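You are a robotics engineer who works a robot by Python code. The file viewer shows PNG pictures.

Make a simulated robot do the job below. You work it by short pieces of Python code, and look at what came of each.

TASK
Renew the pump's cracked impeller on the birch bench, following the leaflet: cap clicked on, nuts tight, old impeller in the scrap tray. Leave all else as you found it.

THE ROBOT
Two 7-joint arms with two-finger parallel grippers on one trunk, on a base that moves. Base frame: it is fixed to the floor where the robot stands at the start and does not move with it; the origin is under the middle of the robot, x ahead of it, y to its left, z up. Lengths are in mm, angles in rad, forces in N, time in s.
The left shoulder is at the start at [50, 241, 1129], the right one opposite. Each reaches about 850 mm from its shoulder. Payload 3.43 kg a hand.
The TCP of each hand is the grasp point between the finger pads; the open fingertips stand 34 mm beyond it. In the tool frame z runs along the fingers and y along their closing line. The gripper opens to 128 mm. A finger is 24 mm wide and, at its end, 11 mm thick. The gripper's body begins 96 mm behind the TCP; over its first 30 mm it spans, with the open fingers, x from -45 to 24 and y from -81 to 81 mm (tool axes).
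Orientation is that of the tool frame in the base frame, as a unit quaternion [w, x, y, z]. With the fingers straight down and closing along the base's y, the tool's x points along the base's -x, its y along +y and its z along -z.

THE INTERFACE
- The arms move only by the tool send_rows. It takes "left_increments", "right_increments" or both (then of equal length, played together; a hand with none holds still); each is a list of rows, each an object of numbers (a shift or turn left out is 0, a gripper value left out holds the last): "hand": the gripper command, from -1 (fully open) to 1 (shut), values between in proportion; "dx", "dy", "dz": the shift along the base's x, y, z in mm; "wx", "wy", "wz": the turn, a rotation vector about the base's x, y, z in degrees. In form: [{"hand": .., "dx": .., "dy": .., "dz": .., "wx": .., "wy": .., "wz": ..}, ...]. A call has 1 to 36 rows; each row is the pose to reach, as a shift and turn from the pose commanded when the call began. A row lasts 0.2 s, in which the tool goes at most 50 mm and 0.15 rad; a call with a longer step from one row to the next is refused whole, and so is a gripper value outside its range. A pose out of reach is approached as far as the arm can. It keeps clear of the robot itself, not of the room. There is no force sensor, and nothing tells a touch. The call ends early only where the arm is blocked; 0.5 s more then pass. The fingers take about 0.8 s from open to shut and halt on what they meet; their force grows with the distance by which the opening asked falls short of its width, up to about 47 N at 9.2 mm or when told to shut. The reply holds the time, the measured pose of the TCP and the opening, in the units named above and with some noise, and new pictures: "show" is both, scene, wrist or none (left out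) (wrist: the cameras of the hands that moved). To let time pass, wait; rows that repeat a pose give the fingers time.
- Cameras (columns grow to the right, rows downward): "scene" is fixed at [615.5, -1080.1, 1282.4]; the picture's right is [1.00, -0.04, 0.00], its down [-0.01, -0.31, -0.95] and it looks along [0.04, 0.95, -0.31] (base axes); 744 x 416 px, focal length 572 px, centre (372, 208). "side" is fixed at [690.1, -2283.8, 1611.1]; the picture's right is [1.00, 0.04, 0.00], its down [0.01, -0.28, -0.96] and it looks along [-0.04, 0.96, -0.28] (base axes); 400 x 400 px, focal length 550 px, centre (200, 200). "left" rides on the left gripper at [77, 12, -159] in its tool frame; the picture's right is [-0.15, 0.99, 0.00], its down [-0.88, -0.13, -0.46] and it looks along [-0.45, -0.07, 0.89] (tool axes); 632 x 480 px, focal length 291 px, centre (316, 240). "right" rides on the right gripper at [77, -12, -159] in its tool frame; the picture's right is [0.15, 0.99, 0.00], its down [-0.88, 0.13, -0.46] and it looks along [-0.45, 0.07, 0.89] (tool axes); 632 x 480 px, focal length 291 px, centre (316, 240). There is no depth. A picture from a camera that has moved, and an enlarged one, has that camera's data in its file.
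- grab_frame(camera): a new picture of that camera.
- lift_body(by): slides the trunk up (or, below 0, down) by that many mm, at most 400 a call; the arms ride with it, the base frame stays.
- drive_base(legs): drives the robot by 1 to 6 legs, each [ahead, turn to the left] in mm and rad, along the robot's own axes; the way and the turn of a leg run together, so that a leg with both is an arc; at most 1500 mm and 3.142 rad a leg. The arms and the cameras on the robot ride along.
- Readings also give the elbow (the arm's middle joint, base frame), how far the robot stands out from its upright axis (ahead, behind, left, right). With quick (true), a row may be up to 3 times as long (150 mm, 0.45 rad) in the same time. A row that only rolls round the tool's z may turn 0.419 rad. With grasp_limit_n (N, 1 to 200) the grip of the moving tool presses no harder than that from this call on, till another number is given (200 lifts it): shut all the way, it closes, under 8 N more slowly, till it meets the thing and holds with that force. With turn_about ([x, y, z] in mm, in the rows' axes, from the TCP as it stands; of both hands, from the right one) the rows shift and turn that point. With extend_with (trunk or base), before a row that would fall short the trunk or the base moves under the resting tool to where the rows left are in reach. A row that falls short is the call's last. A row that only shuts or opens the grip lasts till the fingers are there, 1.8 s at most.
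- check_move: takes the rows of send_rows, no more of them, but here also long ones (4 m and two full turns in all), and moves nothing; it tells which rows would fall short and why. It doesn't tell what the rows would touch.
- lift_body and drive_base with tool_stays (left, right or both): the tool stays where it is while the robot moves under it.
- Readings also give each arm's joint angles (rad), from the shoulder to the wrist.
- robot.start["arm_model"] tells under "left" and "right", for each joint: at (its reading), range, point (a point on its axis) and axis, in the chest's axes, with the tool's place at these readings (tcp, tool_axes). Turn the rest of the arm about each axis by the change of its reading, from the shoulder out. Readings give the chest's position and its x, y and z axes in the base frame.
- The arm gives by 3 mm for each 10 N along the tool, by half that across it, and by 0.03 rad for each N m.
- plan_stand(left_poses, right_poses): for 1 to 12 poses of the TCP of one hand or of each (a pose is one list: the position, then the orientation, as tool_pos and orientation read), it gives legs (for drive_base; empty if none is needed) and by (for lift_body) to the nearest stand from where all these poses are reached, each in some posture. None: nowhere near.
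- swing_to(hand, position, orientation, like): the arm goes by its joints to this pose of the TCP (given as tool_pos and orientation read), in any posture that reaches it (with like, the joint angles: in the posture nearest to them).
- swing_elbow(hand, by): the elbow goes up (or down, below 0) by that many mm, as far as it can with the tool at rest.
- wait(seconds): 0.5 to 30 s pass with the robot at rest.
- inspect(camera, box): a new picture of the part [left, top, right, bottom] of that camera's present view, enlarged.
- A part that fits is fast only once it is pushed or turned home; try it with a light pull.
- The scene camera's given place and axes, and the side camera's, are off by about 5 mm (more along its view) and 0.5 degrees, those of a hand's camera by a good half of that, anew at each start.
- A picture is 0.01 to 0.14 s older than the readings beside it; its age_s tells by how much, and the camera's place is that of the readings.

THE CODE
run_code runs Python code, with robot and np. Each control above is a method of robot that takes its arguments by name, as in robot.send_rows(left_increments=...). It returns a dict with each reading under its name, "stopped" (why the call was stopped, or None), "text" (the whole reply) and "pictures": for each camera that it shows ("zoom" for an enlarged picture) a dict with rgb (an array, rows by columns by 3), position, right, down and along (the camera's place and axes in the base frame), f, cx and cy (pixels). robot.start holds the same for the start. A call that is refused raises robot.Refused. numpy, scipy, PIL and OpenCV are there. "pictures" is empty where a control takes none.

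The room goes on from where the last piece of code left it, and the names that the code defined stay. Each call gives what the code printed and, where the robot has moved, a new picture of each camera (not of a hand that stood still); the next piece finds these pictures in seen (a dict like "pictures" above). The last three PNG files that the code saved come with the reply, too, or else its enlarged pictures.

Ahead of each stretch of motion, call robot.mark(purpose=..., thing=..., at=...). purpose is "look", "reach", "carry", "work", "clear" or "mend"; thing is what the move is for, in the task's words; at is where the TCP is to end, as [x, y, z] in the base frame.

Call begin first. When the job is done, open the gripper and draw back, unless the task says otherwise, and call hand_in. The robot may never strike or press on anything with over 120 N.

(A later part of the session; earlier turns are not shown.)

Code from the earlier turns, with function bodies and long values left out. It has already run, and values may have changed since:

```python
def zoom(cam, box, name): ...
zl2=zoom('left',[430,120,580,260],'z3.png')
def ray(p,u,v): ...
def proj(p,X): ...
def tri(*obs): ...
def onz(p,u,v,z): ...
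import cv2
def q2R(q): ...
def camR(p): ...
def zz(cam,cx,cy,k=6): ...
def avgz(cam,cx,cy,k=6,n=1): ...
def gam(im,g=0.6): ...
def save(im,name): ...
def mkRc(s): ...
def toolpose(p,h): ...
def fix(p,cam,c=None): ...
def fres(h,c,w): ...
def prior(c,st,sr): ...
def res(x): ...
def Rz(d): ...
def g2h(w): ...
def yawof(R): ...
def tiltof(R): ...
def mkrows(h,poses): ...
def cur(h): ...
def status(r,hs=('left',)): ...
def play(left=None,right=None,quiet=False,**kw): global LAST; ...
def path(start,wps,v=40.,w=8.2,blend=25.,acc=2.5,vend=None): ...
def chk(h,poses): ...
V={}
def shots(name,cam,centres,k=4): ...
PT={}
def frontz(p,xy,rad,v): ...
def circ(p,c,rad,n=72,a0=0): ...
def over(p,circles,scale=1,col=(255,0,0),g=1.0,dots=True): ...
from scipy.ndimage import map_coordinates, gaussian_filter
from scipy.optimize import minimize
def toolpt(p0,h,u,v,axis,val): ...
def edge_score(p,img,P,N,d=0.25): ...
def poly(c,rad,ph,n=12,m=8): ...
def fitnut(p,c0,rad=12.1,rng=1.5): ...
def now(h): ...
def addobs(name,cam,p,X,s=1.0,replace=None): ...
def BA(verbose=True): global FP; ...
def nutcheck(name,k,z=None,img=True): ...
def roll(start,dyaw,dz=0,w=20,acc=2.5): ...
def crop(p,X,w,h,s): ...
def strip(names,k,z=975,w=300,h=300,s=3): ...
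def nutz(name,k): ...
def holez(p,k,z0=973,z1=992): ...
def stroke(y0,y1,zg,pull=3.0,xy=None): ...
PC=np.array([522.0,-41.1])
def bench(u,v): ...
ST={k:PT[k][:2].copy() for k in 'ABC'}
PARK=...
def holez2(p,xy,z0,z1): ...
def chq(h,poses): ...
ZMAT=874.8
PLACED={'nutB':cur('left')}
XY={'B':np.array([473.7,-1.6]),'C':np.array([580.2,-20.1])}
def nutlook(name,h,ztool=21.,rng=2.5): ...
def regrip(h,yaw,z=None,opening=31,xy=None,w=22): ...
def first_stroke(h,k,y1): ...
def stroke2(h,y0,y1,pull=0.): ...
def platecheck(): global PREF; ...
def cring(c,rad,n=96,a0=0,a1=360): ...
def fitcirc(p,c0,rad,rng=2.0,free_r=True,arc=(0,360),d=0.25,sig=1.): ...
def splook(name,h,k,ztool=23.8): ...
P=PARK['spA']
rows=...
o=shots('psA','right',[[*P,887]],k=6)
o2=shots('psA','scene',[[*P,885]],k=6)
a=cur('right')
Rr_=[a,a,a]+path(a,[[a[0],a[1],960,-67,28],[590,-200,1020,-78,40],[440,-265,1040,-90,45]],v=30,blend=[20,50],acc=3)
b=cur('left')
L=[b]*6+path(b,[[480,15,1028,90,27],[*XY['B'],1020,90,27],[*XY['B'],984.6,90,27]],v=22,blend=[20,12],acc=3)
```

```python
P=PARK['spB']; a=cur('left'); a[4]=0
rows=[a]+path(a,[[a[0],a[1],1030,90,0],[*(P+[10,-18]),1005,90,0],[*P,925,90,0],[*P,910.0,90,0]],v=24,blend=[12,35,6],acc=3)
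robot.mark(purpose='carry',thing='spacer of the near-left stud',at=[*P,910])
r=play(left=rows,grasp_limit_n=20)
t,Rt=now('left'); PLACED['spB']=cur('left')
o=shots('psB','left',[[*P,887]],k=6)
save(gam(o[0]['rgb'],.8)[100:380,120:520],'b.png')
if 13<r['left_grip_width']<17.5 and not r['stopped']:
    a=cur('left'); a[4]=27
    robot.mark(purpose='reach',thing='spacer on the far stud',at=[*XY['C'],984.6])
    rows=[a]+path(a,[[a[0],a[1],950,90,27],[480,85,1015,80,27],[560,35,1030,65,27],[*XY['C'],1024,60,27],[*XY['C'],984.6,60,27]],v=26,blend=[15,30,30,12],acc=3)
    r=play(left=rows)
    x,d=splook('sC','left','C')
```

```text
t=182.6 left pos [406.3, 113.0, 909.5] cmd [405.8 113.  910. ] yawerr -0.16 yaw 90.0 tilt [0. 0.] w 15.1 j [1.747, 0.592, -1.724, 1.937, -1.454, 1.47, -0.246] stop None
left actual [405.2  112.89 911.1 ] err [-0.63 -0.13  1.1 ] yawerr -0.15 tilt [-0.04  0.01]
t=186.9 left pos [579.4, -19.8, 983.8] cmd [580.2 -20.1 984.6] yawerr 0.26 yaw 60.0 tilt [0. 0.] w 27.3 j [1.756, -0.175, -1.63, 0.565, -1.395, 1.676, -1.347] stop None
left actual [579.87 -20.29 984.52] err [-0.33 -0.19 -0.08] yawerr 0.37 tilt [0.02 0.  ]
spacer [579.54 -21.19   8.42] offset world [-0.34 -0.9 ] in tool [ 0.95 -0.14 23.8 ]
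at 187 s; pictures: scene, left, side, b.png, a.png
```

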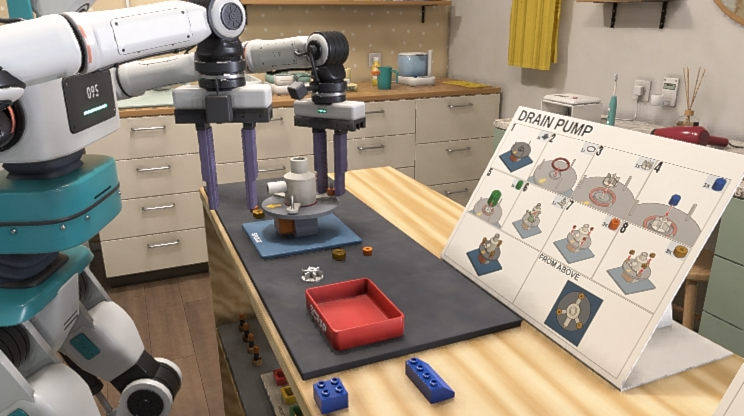

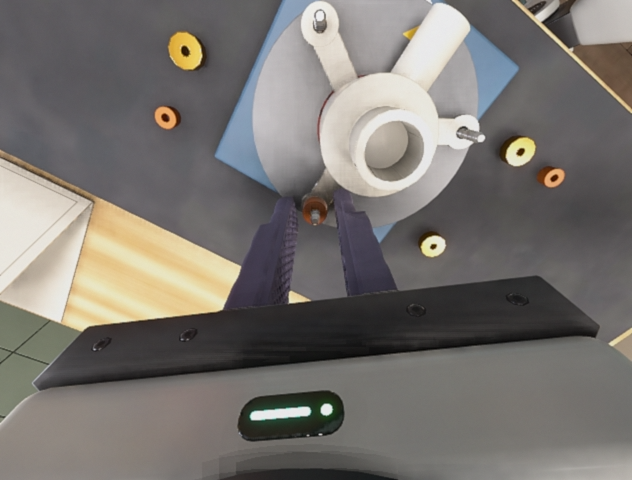

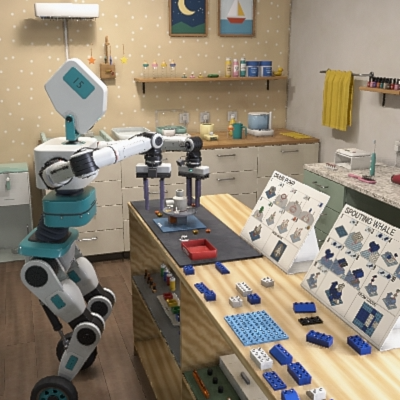

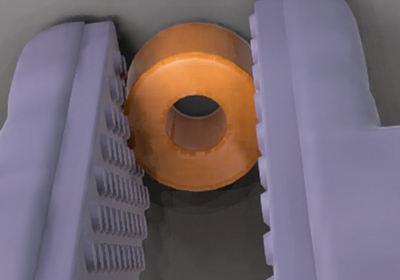

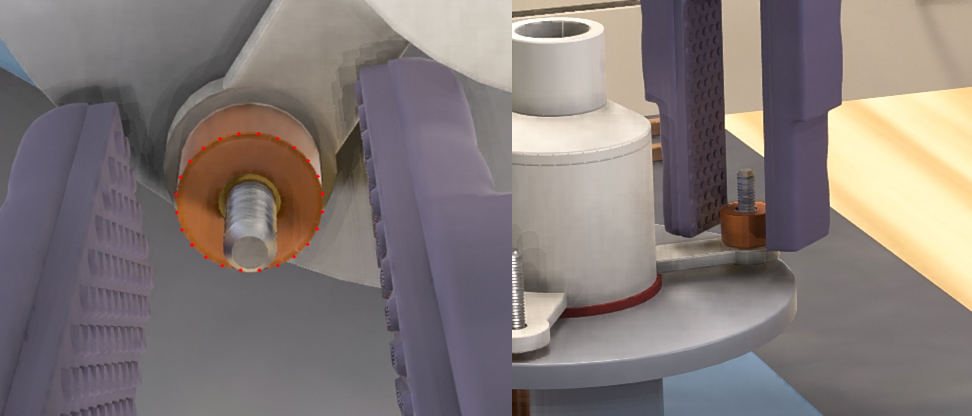

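```python
PARK['spC']=bench(110,135)
P=PARK['spC']; a=cur('left'); a[4]=0
rows=[a]+path(a,[[a[0],a[1],1030,60,0],[*(P+[0,-25]),1010,60,0],[*P,925,60,0],[*P,910.0,60,0]],v=24,blend=[12,35,6],acc=3)
robot.mark(purpose='carry',thing='spacer of the far stud',at=[*P,910])
r=play(left=rows,grasp_limit_n=20)
t,Rt=now('left'); PLACED['spC']=cur('left')
o=shots('psC','left',[[*P,887]],k=6)
save(gam(o[0]['rgb'],.8)[100:380,120:520],'b.png')
if 13<r['left_grip_width']<17.5 and not r['stopped']:
    a=cur('left'); a[4]=27
    robot.mark(purpose='reach',thing='pump housing',at=[*PC,1039])
    rows=[a]+path(a,[[a[0],a[1],960,58,27],[560,70,1060,42,45],[522,-41.4,1085,21,45],[522,-41.4,1039.5,20.5,45]],v=26,blend=[15,40,16],acc=3)
    r=play(left=rows)
    t,Rt=now('left'); z=t[2]-13.4
    o=shots('gH','left',[[t[0],t[1],z],[*ST['A'],960],[*ST['B'],960]],k=6); p=fix(o[0],'left')
    x=fitcirc(p,[t[0],t[1],z],16,rng=2.5); d=np.r_[x[:2],z]-t; print(x,d,Rt.T@d)
    o2=shots('gH','scene',[[*PC,985]],k=5)
    save(np.vstack([np.hstack([over(p,[([x[0],x[1],z],x[2],24)])[32:448],o2[0]['rgb'][:,56:688]]),np.hstack([o[1]['rgb'],o[2]['rgb']])[90:390]]),'a.png')
```

```text
t=191.7 left pos [578.1, 124.1, 909.4] cmd [577.9 123.8 910. ] yawerr -0.16 yaw 60.0 tilt [0. 0.] w 15.9 j [1.648, 0.321, -1.665, 1.098, -1.473, 1.541, -1.326] stop None
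left actual [579.44 125.14 911.09] err [1.54 1.32 1.09] yawerr -0.16 tilt [0.06 0.03]
t=196.0 left pos [522.3, -41.1, 1037.8] cmd [ 522.   -41.4 1039.5] yawerr 0.35 yaw 20.5 tilt [0.23 0.04] w 44.9 j [1.859, -0.087, -1.546, 0.883, -1.349, 1.751, -1.785] stop None
left actual [ 522.22  -41.93 1040.67] err [ 0.22 -0.53  1.17] yawerr 0.24 tilt [0.03 0.13]
[522.21 -42.06  15.79] [ -0.01  -0.13 -13.4 ] [ 0.07 -0.15 13.4 ]
at 196 s; pictures: scene, left, side, b.png, a.png
```

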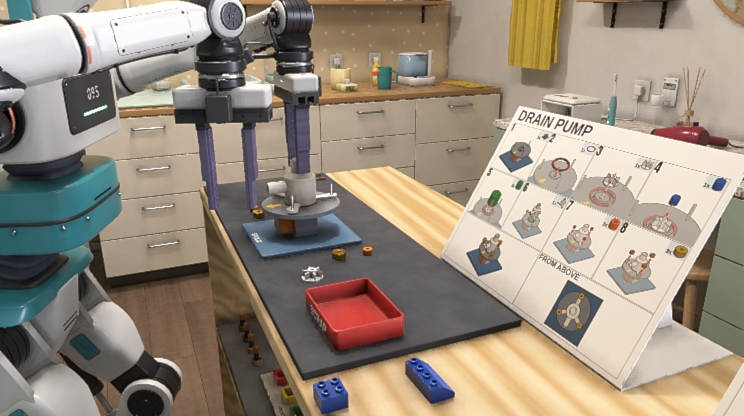

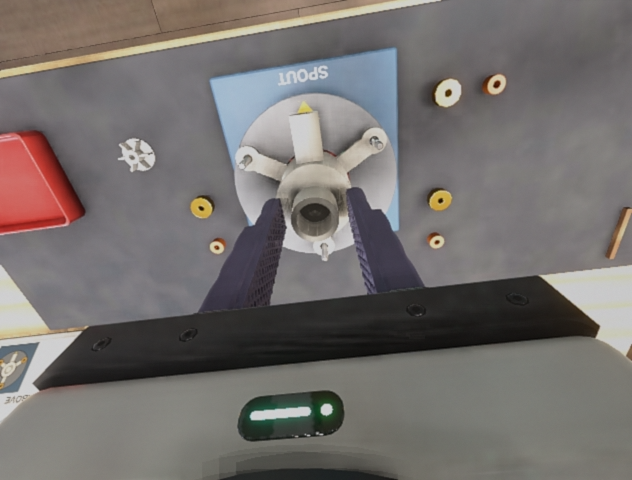

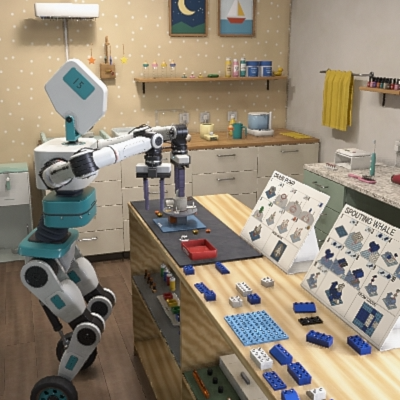

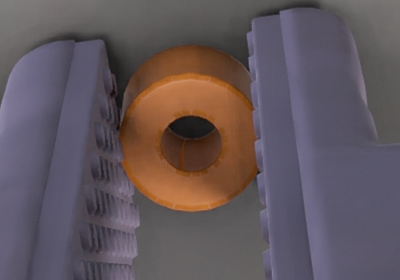

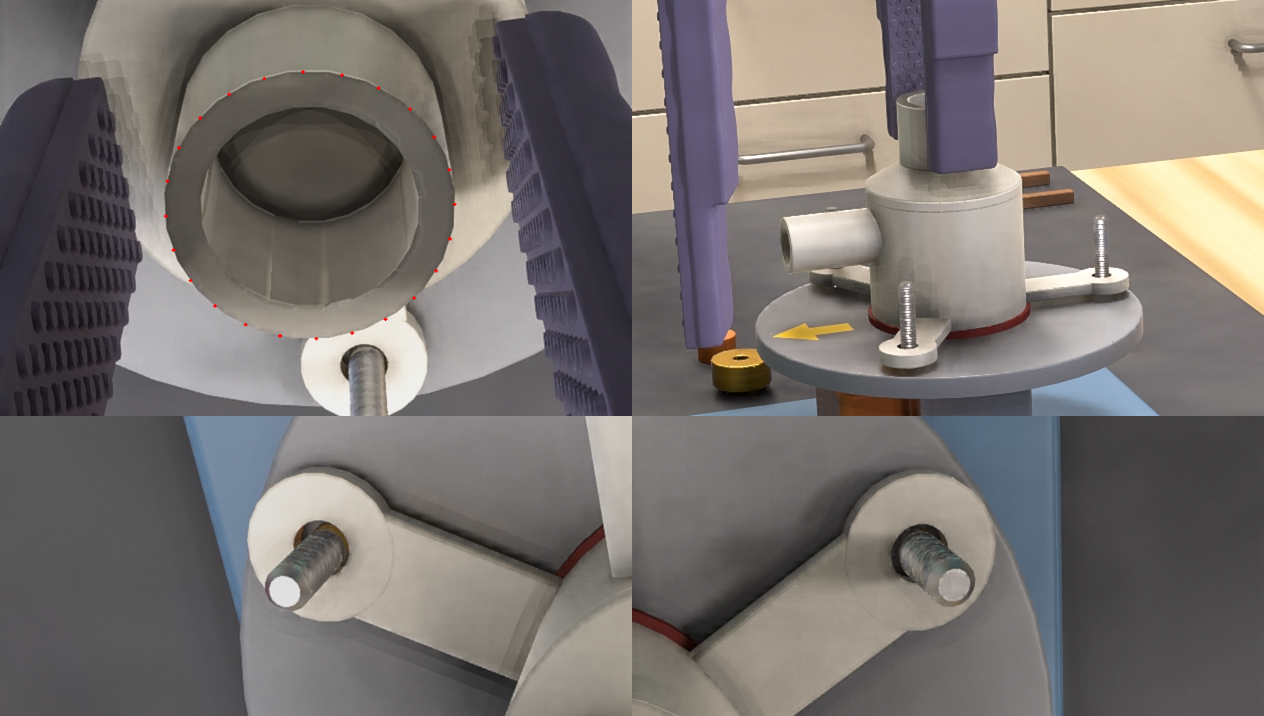

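```python
a=cur('left'); a[4]=0; GRIPH=a.copy()
robot.mark(purpose='carry',thing='pump housing',at=[*bench(20,275),969])
rows=[a]+path(a,[a+[0,0,70,0,0]],v=12,acc=3)
r=play(left=rows,grasp_limit_n=40)
t,Rt=now('left')
o=shots('uH','left',[[*PC,1000]],k=2.6); o2=shots('uH','scene',[[*PC,1000]],k=4.2)
save(np.hstack([o[0]['rgb'][32:448],o2[0]['rgb'][:,56:688]]),'a.png')
```

```text
t=199.2 left pos [521.9, -41.5, 1109.4] cmd [ 522.   -41.4 1109.5] yawerr -0.22 yaw 20.5 tilt [0.09 0.13] w 30.9 j [1.976, -0.178, -1.503, 0.653, -1.318, 1.88, -1.904] stop None
left actual [ 522.22  -41.33 1111.69] err [0.22 0.07 2.19] yawerr -0.19 tilt [0.05 0.09]
at 199 s; pictures: scene, left, side, a.png
```

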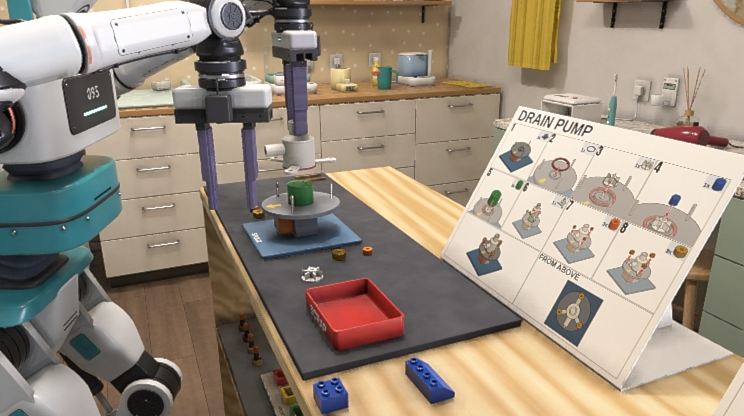

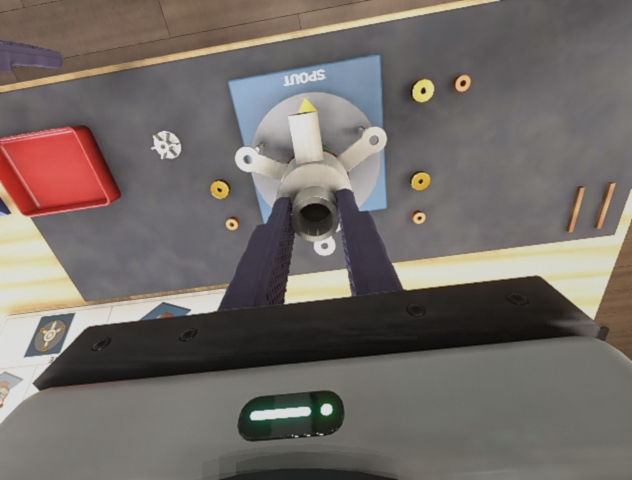

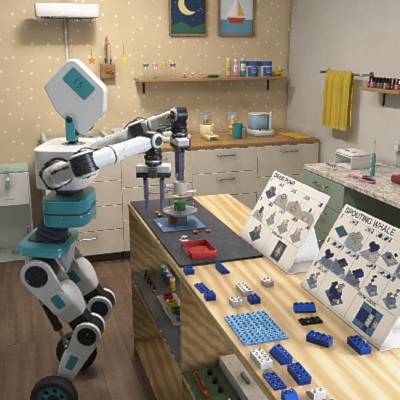

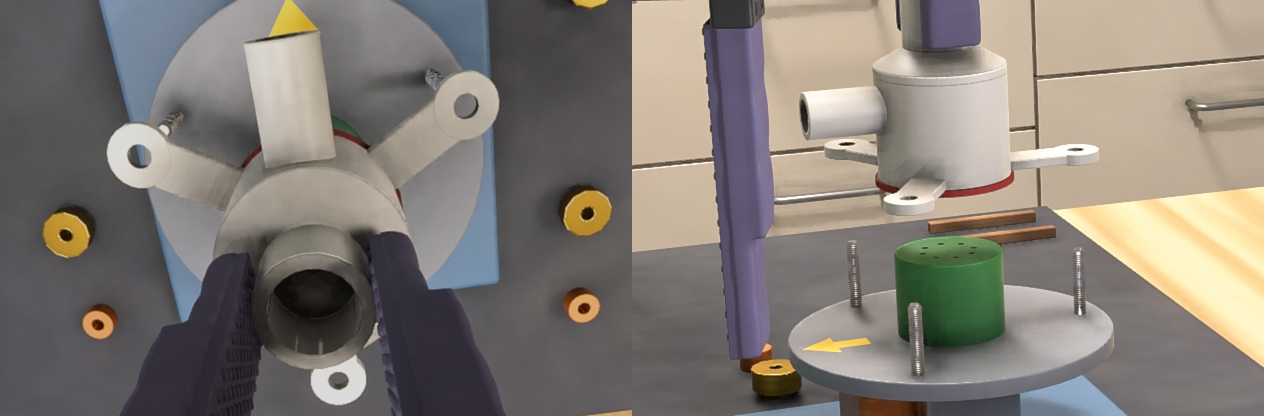

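```python
o1=shots('uH1','scene',[[*PC,1000]],k=6)
r=robot.wait(seconds=4); LAST=r
o2=shots('uH2','scene',[[*PC,1000]],k=6)
o=shots('uH2','left',[[505,375,880],[*ST['A'],1019],[*ST['B'],1019]],k=6)
save(np.hstack([o1[0]['rgb'][:,100:640],o2[0]['rgb'][:,100:640]]),'a.png')
save(o[0]['rgb'],'b.png')
print(r['left_grip_width'],r['left_tool_pos'])
```

```text
Traceback (most recent call last):
  File "code47", line 5, in <module>
    o=shots('uH2','left',[[505,375,880],[*ST['A'],1019],[*ST['B'],1019]],k=6)
  File "code10", line 9, in shots
    u,v=proj(fix(p0,cam),X); p=zz(cam,u,v,k); V[name,cam,i]=p; out.append(p)
                               ~~^^^^^^^^^^^
  File "code7", line 15, in zz
    r=robot.inspect(camera=cam, box=[int(round(cx-w)),int(round(cy-h)),int(round(cx-w))+int(np.ceil(2*w)),int(round(cy-h))+int(np.ceil(2*h))])
Refused: 633 is not a number from 0 to 632
at 203 s; pictures: scene, side, 303_zoom.png, 306_zoom.png
```

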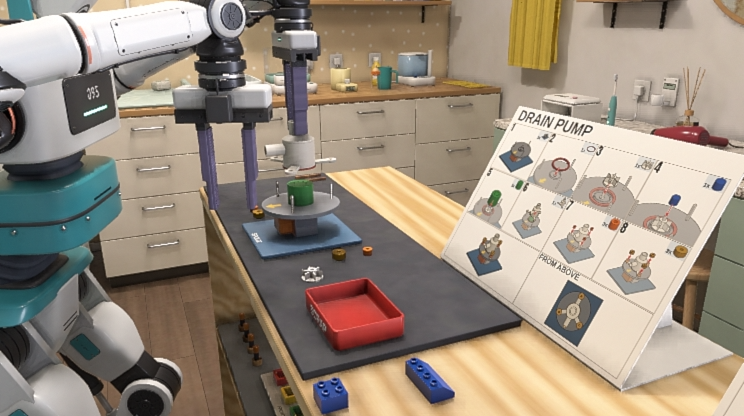

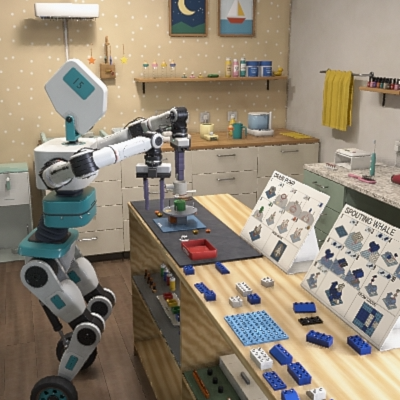

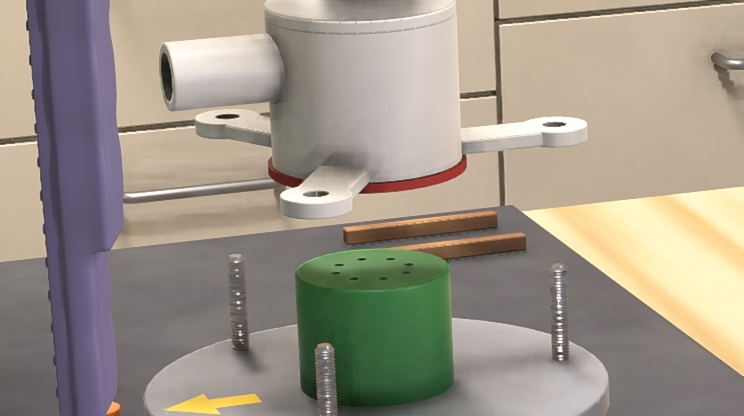

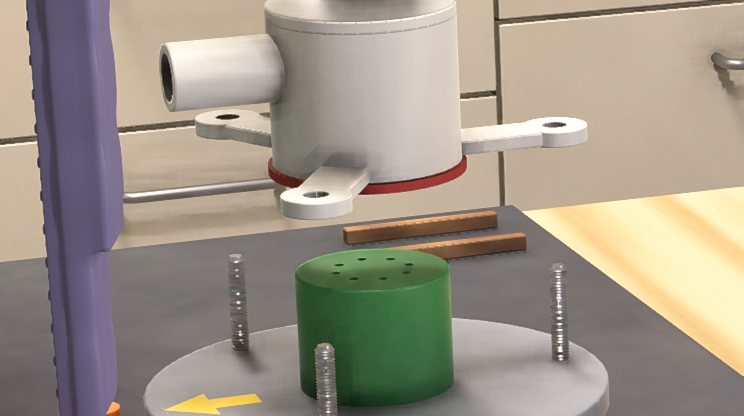

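```python
def zz(cam,cx,cy,k=6):
    W,H=(632,480) if cam in('left','right') else ((744,416) if cam=='scene' else (400,400))
    w=int(np.ceil(W/k));h=int(np.ceil(H/k))
    x0=int(np.clip(round(cx-w/2),0,W-w)); y0=int(np.clip(round(cy-h/2),0,H-h))
    return robot.inspect(camera=cam, box=[x0,y0,x0+w,y0+h])['pictures']['zoom']
o=shots('uH2','left',[[505,375,880],[*ST['A'],1019],[*ST['B'],1019]],k=6)
save(o[0]['rgb'],'b.png')
ps=fix(V['uH2','scene',0],'scene')
print('rails by scene at z 881:',[onz(ps,u,v,ZMAT+6.5)[:2] for u,v in ((346,229),(496,214),(524,235))])
pz=fix(zl2,'left'); print('rails by left start:',[onz(pz,u,v,ZMAT+6.5)[:2] for u,v in ((251,201),(291,343),(355,152),(390,298))])
print('strainer top',frontz(ps,PC,24,290),'bottom',frontz(ps,PC,24,406),'width',(451-296)/np.linalg.norm(proj(ps,[*PC,975])-proj(ps,[PC[0]+1,PC[1],975])))
print('gasket top',frontz(ps,PC,31,183),'bottom',frontz(ps,PC,31,194),'width',(467-268)/np.linalg.norm(proj(ps,[*PC,1010])-proj(ps,[PC[0]+1,PC[1],1010])))
print('stud tips',[frontz(ps,ST[k],0,v) for k,v in (('A',346),('B',256),('C',266))])
```

```text
rails by scene at z 881: [array([474.81, 366.19]), array([539.82, 386.78]), array([553.5 , 350.72])]
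rails by left start: [array([487.67, 328.07]), array([551.63, 351.74]), array([473.82, 364.87]), array([536.8, 388.8])]
strainer top 979.2876913053163 bottom 941.2394744325925 width 49.133751280434794
gasket top 1015.4330445938066 bottom 1011.9595095153926 width 62.42884651692431
stud tips [972.9992451314753, 973.2100094139905, 972.8697727505746]
at 203 s; pictures: b.png
```

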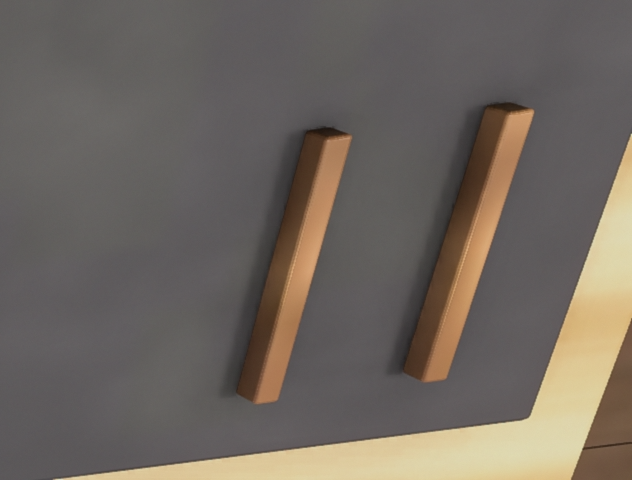

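```python
pz=fix(V['uH2','left',0],'left'); E=np.array([onz(pz,u,v,ZMAT+6)[:2] for u,v in ((338,139),(266,402),(521,114),(434,380))]); print(E,E.mean(0))
RAIL=(E.mean(0)+np.array([513.3,358.4]))/2; print(RAIL)
P=RAIL; a=cur('left')
rows=path(a,[[519,110,1102,20.5,0],[*P,1020,20.5,0],[*P,989,20.5,0],[*P,978.2,20.5,0]],v=24,blend=[50,30,5],acc=4)
print(len(rows),chq('left',rows))
robot.mark(purpose='carry',thing='pump housing',at=[*P,978.2])
r=play(left=rows)
t,Rt=now('left'); PLACED['H']=cur('left')
o=shots('pH','left',[[*P,915]],k=2.6); o2=shots('pH','scene',[[*P,905]],k=6)
save(np.hstack([o[0]['rgb'][32:448],o2[0]['rgb'][:,100:640]]),'a.png')
```

```text
[[488.68 328.99]
 [552.69 353.05]
 [474.62 366.52]
 [538.59 390.14]] [513.64 359.68]
[513.47 359.04]
23 every row is in reach
t=208.2 left pos [514.0, 358.7, 979.2] cmd [513.5 359.  978.2] yawerr 0.23 yaw 20.5 tilt [0.11 0.02] w 30.9 j [1.831, 0.949, -1.684, 1.436, -1.436, 1.688, -2.293] stop None
left actual [513.65 359.16 980.95] err [0.17 0.12 2.75] yawerr 0.11 tilt [0.17 0.12]
at 208 s; pictures: scene, left, side, a.png
```

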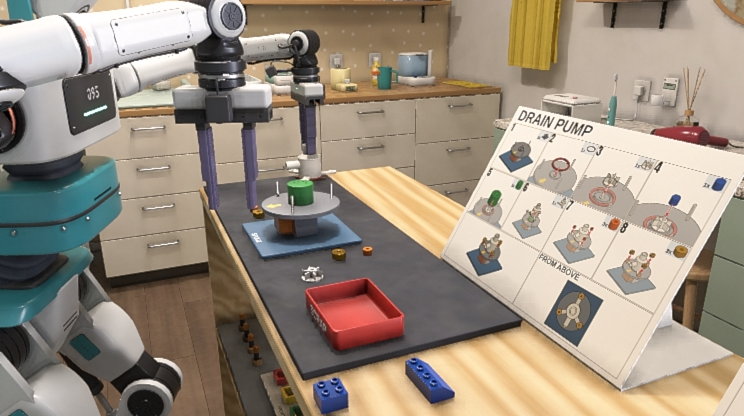

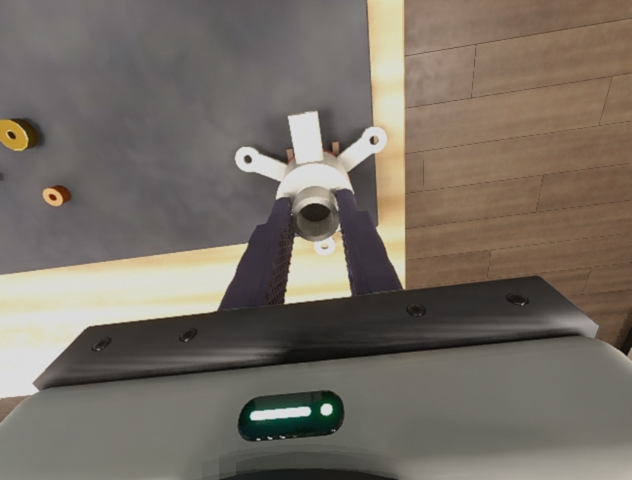

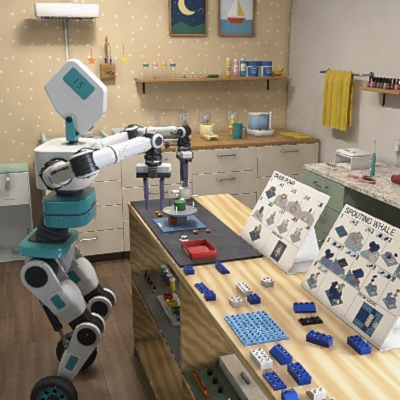

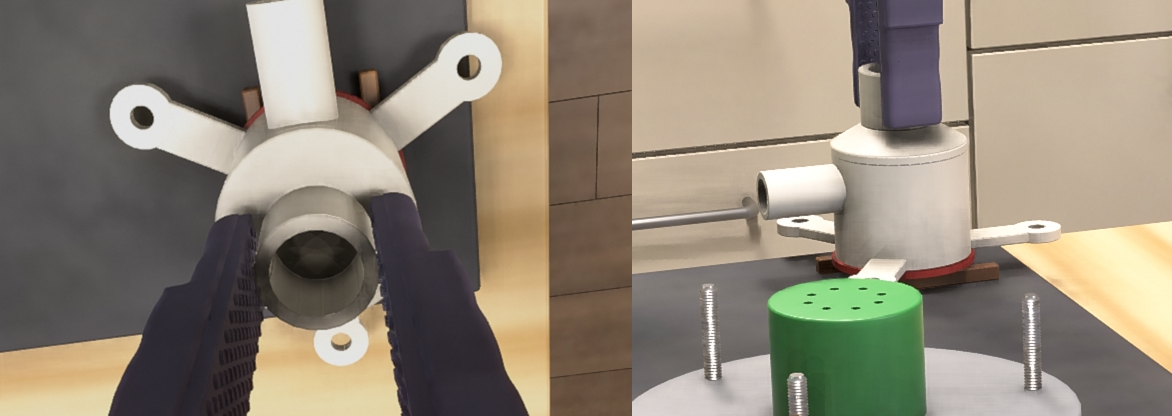

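```python
a=cur('left')
robot.mark(purpose='look',thing='gasket under the housing',at=[a[0],a[1],a[2]+7.5])
r=play(left=[a+[0,0,3,0,0],a+[0,0,7.5,0,0]])
o2=shots('pH2','scene',[[*RAIL,905]],k=6)
ims=[crop(fix(V[n,'scene',0],'scene'),[*RAIL,890],600,300,2.6) for n in ('pH','pH2')]
save(np.hstack(ims),'a.png')
```

```text
t=208.9 left pos [513.7, 359.8, 985.0] cmd [513.5 359.  985.7] yawerr 0.23 yaw 20.5 tilt [0.11 0.02] w 30.9 j [1.84, 0.944, -1.679, 1.429, -1.431, 1.702, -2.295] stop None
at 209 s; pictures: scene, left, side, a.png
```

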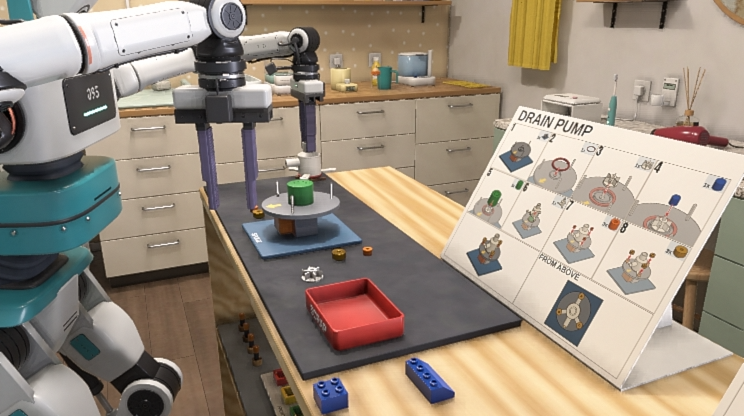

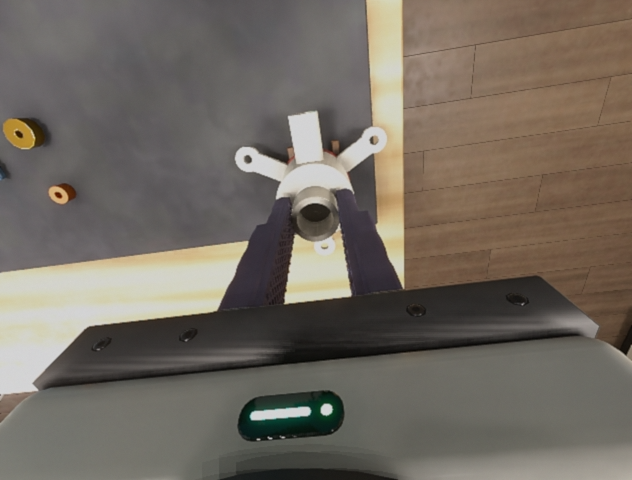

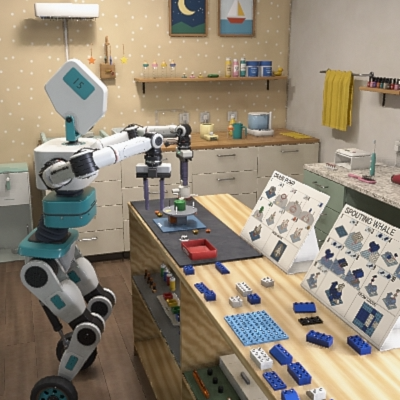

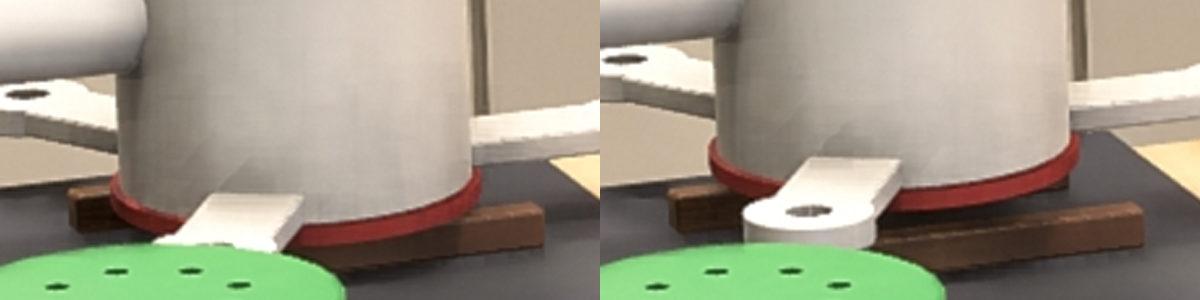

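```python
a=cur('left'); s=PLACED['H'].copy(); s[2]=978.8; PLACED['H']=s.copy()
robot.mark(purpose='carry',thing='pump housing',at=list(s[:3]))
o_=s.copy(); o_[4]=46
r=play(left=[s+[0,0,2.5,0,0],s,o_],quiet=True)
robot.mark(purpose='reach',thing='green strainer',at=[*PC,991])
rows=path(o_,[[s[0],s[1],1030,20.5,46],[519,120,1050,20.5,62],[522,-41.4,1045,20.5,62],[522,-41.4,991,20.5,62]],v=32,blend=[18,40,22],acc=3)
r=play(left=rows)
t,Rt=now('left'); z=t[2]-11.7
o=shots('gS','left',[[t[0],t[1],z]],k=3.6); p=fix(o[0],'left')
x=fitcirc(p,[t[0],t[1],z],24.5,rng=2.5,d=.4); d=np.r_[x[:2],z]-t; print(x,d,Rt.T@d)
o2=shots('gS','scene',[[*PC,965]],k=6)
save(np.hstack([over(p,[([x[0],x[1],z],x[2],36)])[32:448],o2[0]['rgb'][:,100:640]]),'a.png')
```

```text
t=214.0 left pos [522.1, -41.9, 991.4] cmd [522.  -41.4 991. ] yawerr -0.22 yaw 20.5 tilt [-0.15  0.21] w 62.1 j [1.805, -0.058, -1.627, 0.967, -1.34, 1.649, -1.763] stop None
left actual [521.75 -41.53 992.03] err [-0.25 -0.13  1.03] yawerr -0.26 tilt [-0.01  0.16]
[520.95 -41.29  24.  ] [ -0.8    0.24 -11.7 ] [ 0.68  0.47 11.7 ]
at 214 s; pictures: scene, left, side, a.png
```

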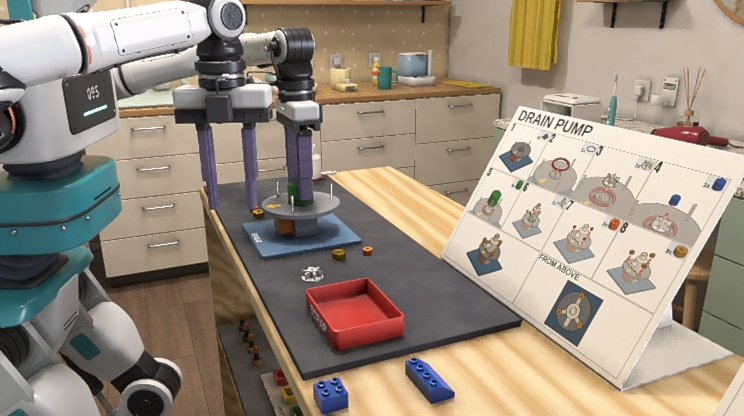

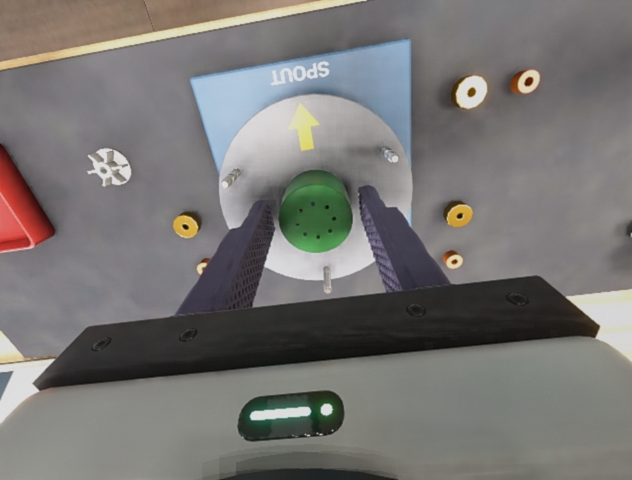

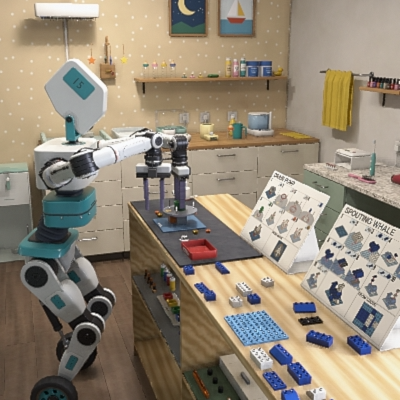

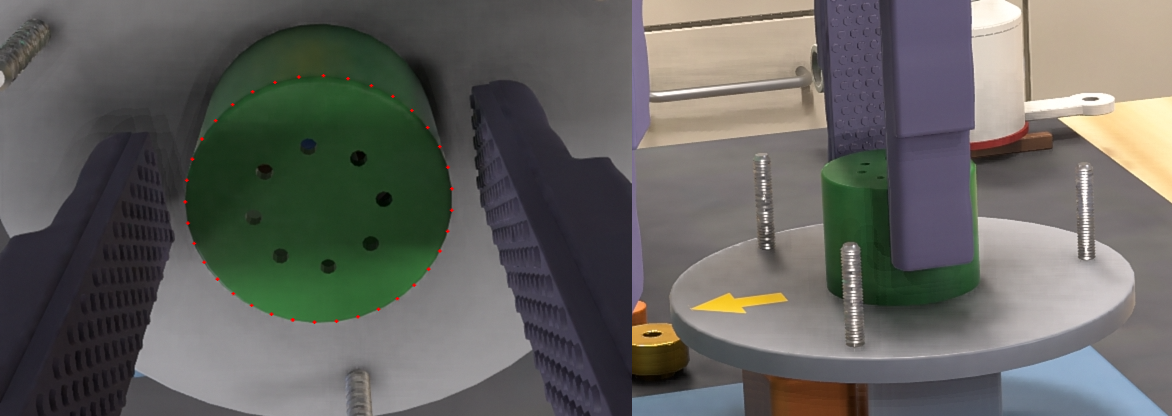

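```python
P=bench(0,150); PARK['S']=P; a=cur('left'); a[4]=0; GRIPS=a.copy()
rows=[a]+path(a,[[a[0],a[1],1055,20.5,0],[*P,1035,20.5,0],[*P,936,20.5,0],[*P,924.3,20.5,0]],v=22,blend=[20,35,5],acc=3.5)
robot.mark(purpose='carry',thing='green strainer',at=[*P,924.3])
r=play(left=rows,grasp_limit_n=15)
t,Rt=now('left'); PLACED['S']=cur('left')
o=shots('pS','left',[[*P,910]],k=3.6); o2=shots('pS','scene',[[*PC,958]],k=6)
save(np.hstack([o[0]['rgb'][32:448,100:532],cv2.resize(o2[0]['rgb'][104:312,186:558],None,fx=2,fy=2,interpolation=cv2.INTER_CUBIC)]),'a.png')
```

```text
t=219.4 left pos [468.7, 100.7, 924.1] cmd [469.6  99.4 924.3] yawerr -0.22 yaw 20.5 tilt [-0.02  0.11] w 48.2 j [1.74, 0.478, -1.693, 1.649, -1.426, 1.517, -1.63] stop None
left actual [469.37  98.92 924.82] err [-0.22 -0.52  0.52] yawerr -0.19 tilt [-0.04  0.25]
at 219 s; pictures: scene, left, side, a.png
```

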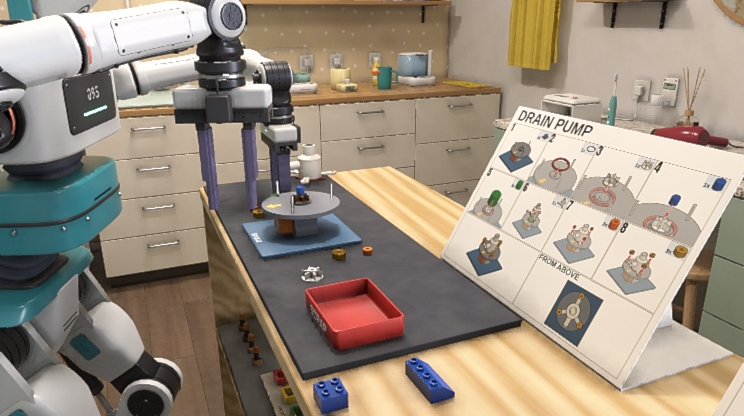

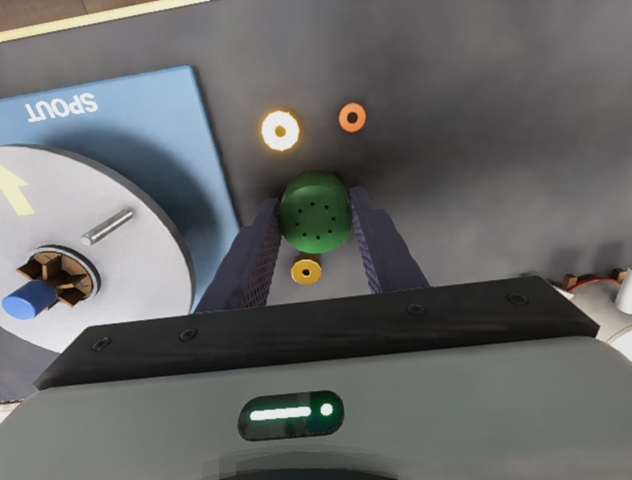

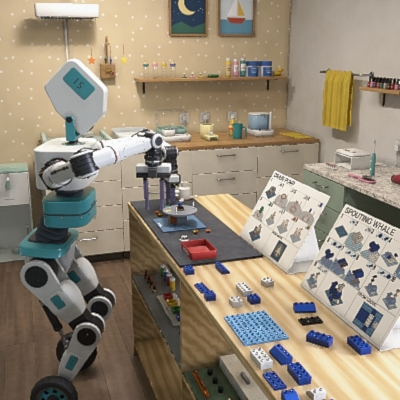

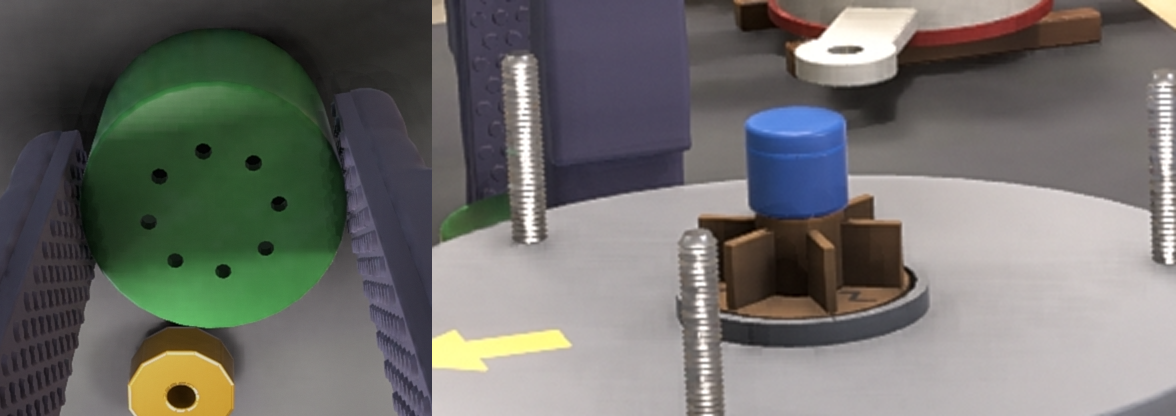

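```python
ps=fix(V['pS','scene',0],'scene')
def c2(u,v): return 186+(u-432)/2,104+v/2
sx=np.linalg.norm(proj(ps,[*PC,960])-proj(ps,[PC[0]+1,PC[1],960]))*2; print('px/mm',sx,'cap dia',(848-747)/sx,'ring dia',(929-677)/sx)
print('cap top',frontz(ps,PC,0,c2(796,123)[1]),'cap bottom',frontz(ps,PC,8,c2(0,218)[1]),'ring top',frontz(ps,PC,20,c2(0,323)[1]),'ring bottom',frontz(ps,PC,20,c2(0,346)[1]))
print('cap x',onz(ps,*c2(796,123),973.5))
for z in (956,957,958):
    T=np.array([onz(ps,*c2(u,v),z)[:2] for u,v in ((698,217),(728,243),(831,251),(901,224),(871,197))])-PC
    print(z,np.linalg.norm(T,axis=1).round(1),np.degrees(np.arctan2(T[:,1],T[:,0])).round(1))
o=shots('pS2','left',[[*PC,958]],k=4.5); save(gam(o[0]['rgb'],.8),'a.png')
```

```text
px/mm 6.281463257421429 cap dia 16.079056083098223 ring dia 40.118040920205466
cap top 972.1920272548488 cap bottom 958.8065846342217 ring top 945.1456478384132 ring bottom 941.3230065756057
cap x [522.26 -45.56 973.5 ]
956 [17.  15.8 17.8 16.3 15.7] [ 170.4 -133.1  -70.8  -11.3   49.2]
957 [16.4 18.  21.  17.5 13.6] [-178.5 -125.4  -73.   -21.6   39.3]
958 [16.5 20.6 24.1 19.1 12.1] [-167.1 -119.5  -74.6  -30.3   26.4]
at 219 s; pictures: a.png
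```

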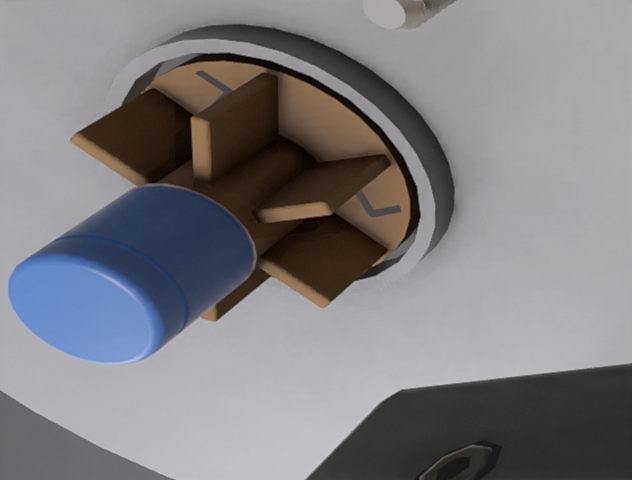

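```python
a=cur('left'); a[4]=60
robot.mark(purpose='reach',thing='blue cap',at=[*PC,994.5])
rows=[a]+path(a,[[a[0],a[1],975,24,60],[490,55,1030,55,40],[521.8,-41.4,1032,88,28],[521.8,-41.4,994.6,90,28]],v=24,blend=[14,30,14],acc=3)
print(len(rows))
r=play(left=rows)
t,Rt=now('left'); z=t[2]-22.3
o=shots('gK','left',[[t[0],t[1],z-8]],k=6); p=fix(o[0],'left')
x=fitcirc(p,[t[0],t[1],z-.8],8,rng=2.5); d=np.r_[x[:2],z]-t; print(x,d,Rt.T@d)
o2=shots('gK','scene',[[*PC,958]],k=6)
save(np.hstack([over(p,[([x[0],x[1],z-.8],x[2],24)],g=.8)[32:448],crop(fix(o2[0],'scene'),[*PC,960],560,416,2)]),'a.png')
```

```text
16
t=223.3 left pos [522.6, -39.9, 993.2] cmd [521.8 -41.4 994.6] yawerr -0.16 yaw 90.0 tilt [0. 0.] w 36.9 j [1.855, -0.059, -1.707, 0.963, -1.251, 1.609, -0.56] stop None
left actual [522.39 -41.2  994.18] err [ 0.59  0.2  -0.42] yawerr -0.01 tilt [-0.08 -0.  ]
[522.59 -41.42   7.98] [  0.2   -0.21 -22.3 ] [ 0.21 -0.23 22.3 ]
at 224 s; pictures: scene, left, side, a.png
```

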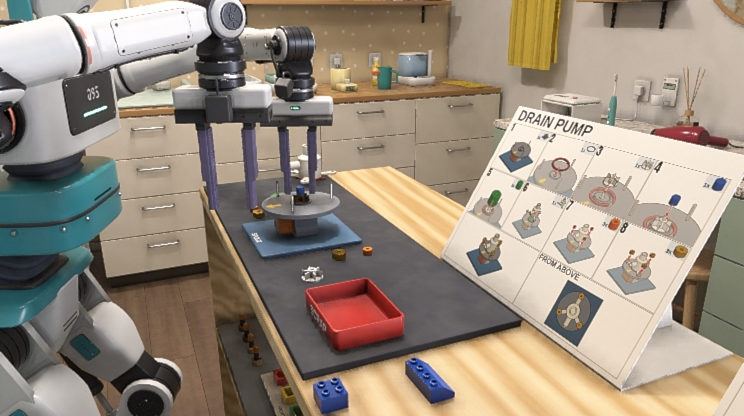

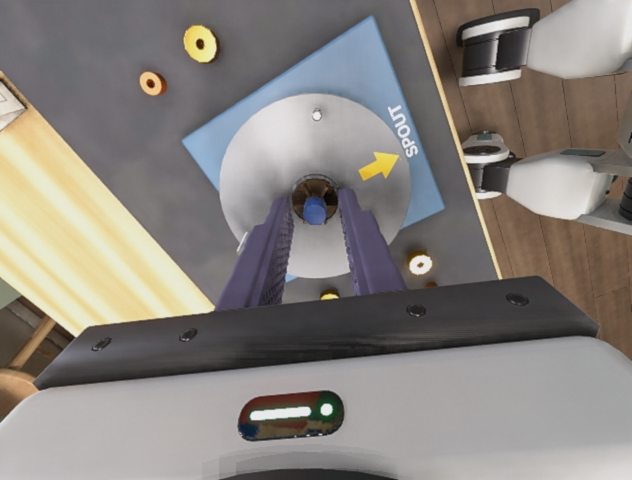

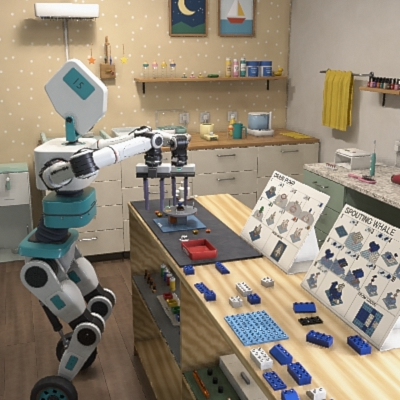

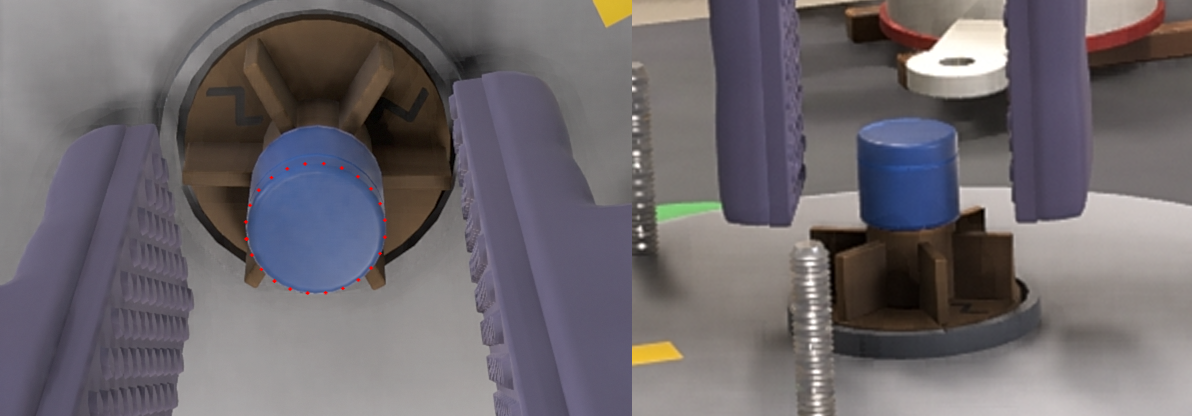

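```python
def capz(name):
    p=shots(name,'scene',[[*PC,958]],k=6)[0]; pf=fix(p,'scene')
    zs_=np.arange(950,1030,0.1); out=[]
    for dx in (-2,0,2):
        uv=proj(pf,np.stack([np.full_like(zs_,PC[0]+dx),np.full_like(zs_,PC[1]),zs_],1))-.5
        b=[map_coordinates(p['rgb'][...,c].astype(float),[uv[:,1],uv[:,0]],order=1) for c in range(3)]
        blue=(b[2]-b[0])/(b[2]+b[0]+1)>0.3; zb=zs_[blue]
        if len(zb): out.append((zb.min(),zb.max()))
    return np.mean(out,0).round(2) if out else None
print('seated, untouched',capz('K0'))
a=cur('left'); a[4]=0; GRIPK=a.copy()
robot.mark(purpose='work',thing='blue cap',at=[a[0],a[1],1025])
r=play(left=[a],grasp_limit_n=45)
z0=capz('K1'); shots('K1','left',[[*PC,962]],k=6); print(z0)
for dz in (2.5,5,7.5,10,13):
    r=play(left=[GRIPK+[0,0,dz,0,0]],quiet=True); z=capz('K2'); print(dz,z,r['left_tool_pos'],r['left_grip_width'],r['stopped'])
    if z is None or z[1]-z0[1]>1.5 or r['stopped']: break
save(np.hstack([crop(fix(V[n,'scene',0],'scene'),[*PC,962],460,416,2) for n in ('K1','K2')]),'a.png')
```

```text
seated, untouched [956.6 970.2]
t=224.1 left pos [522.7, -39.9, 993.0] cmd [521.8 -41.4 994.6] yawerr -0.16 yaw 90.0 tilt [0. 0.] w 14.3 j [1.854, -0.059, -1.707, 0.963, -1.251, 1.609, -0.562] stop None
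[956.6 970.1]
2.5 [956.6  970.07] [522.8, -39.9, 993.0] 14.3 None
5 [962.07 975.67] [522.3, -40.1, 999.0] 14.3 None
at 225 s; pictures: scene, left, side, a.png
```

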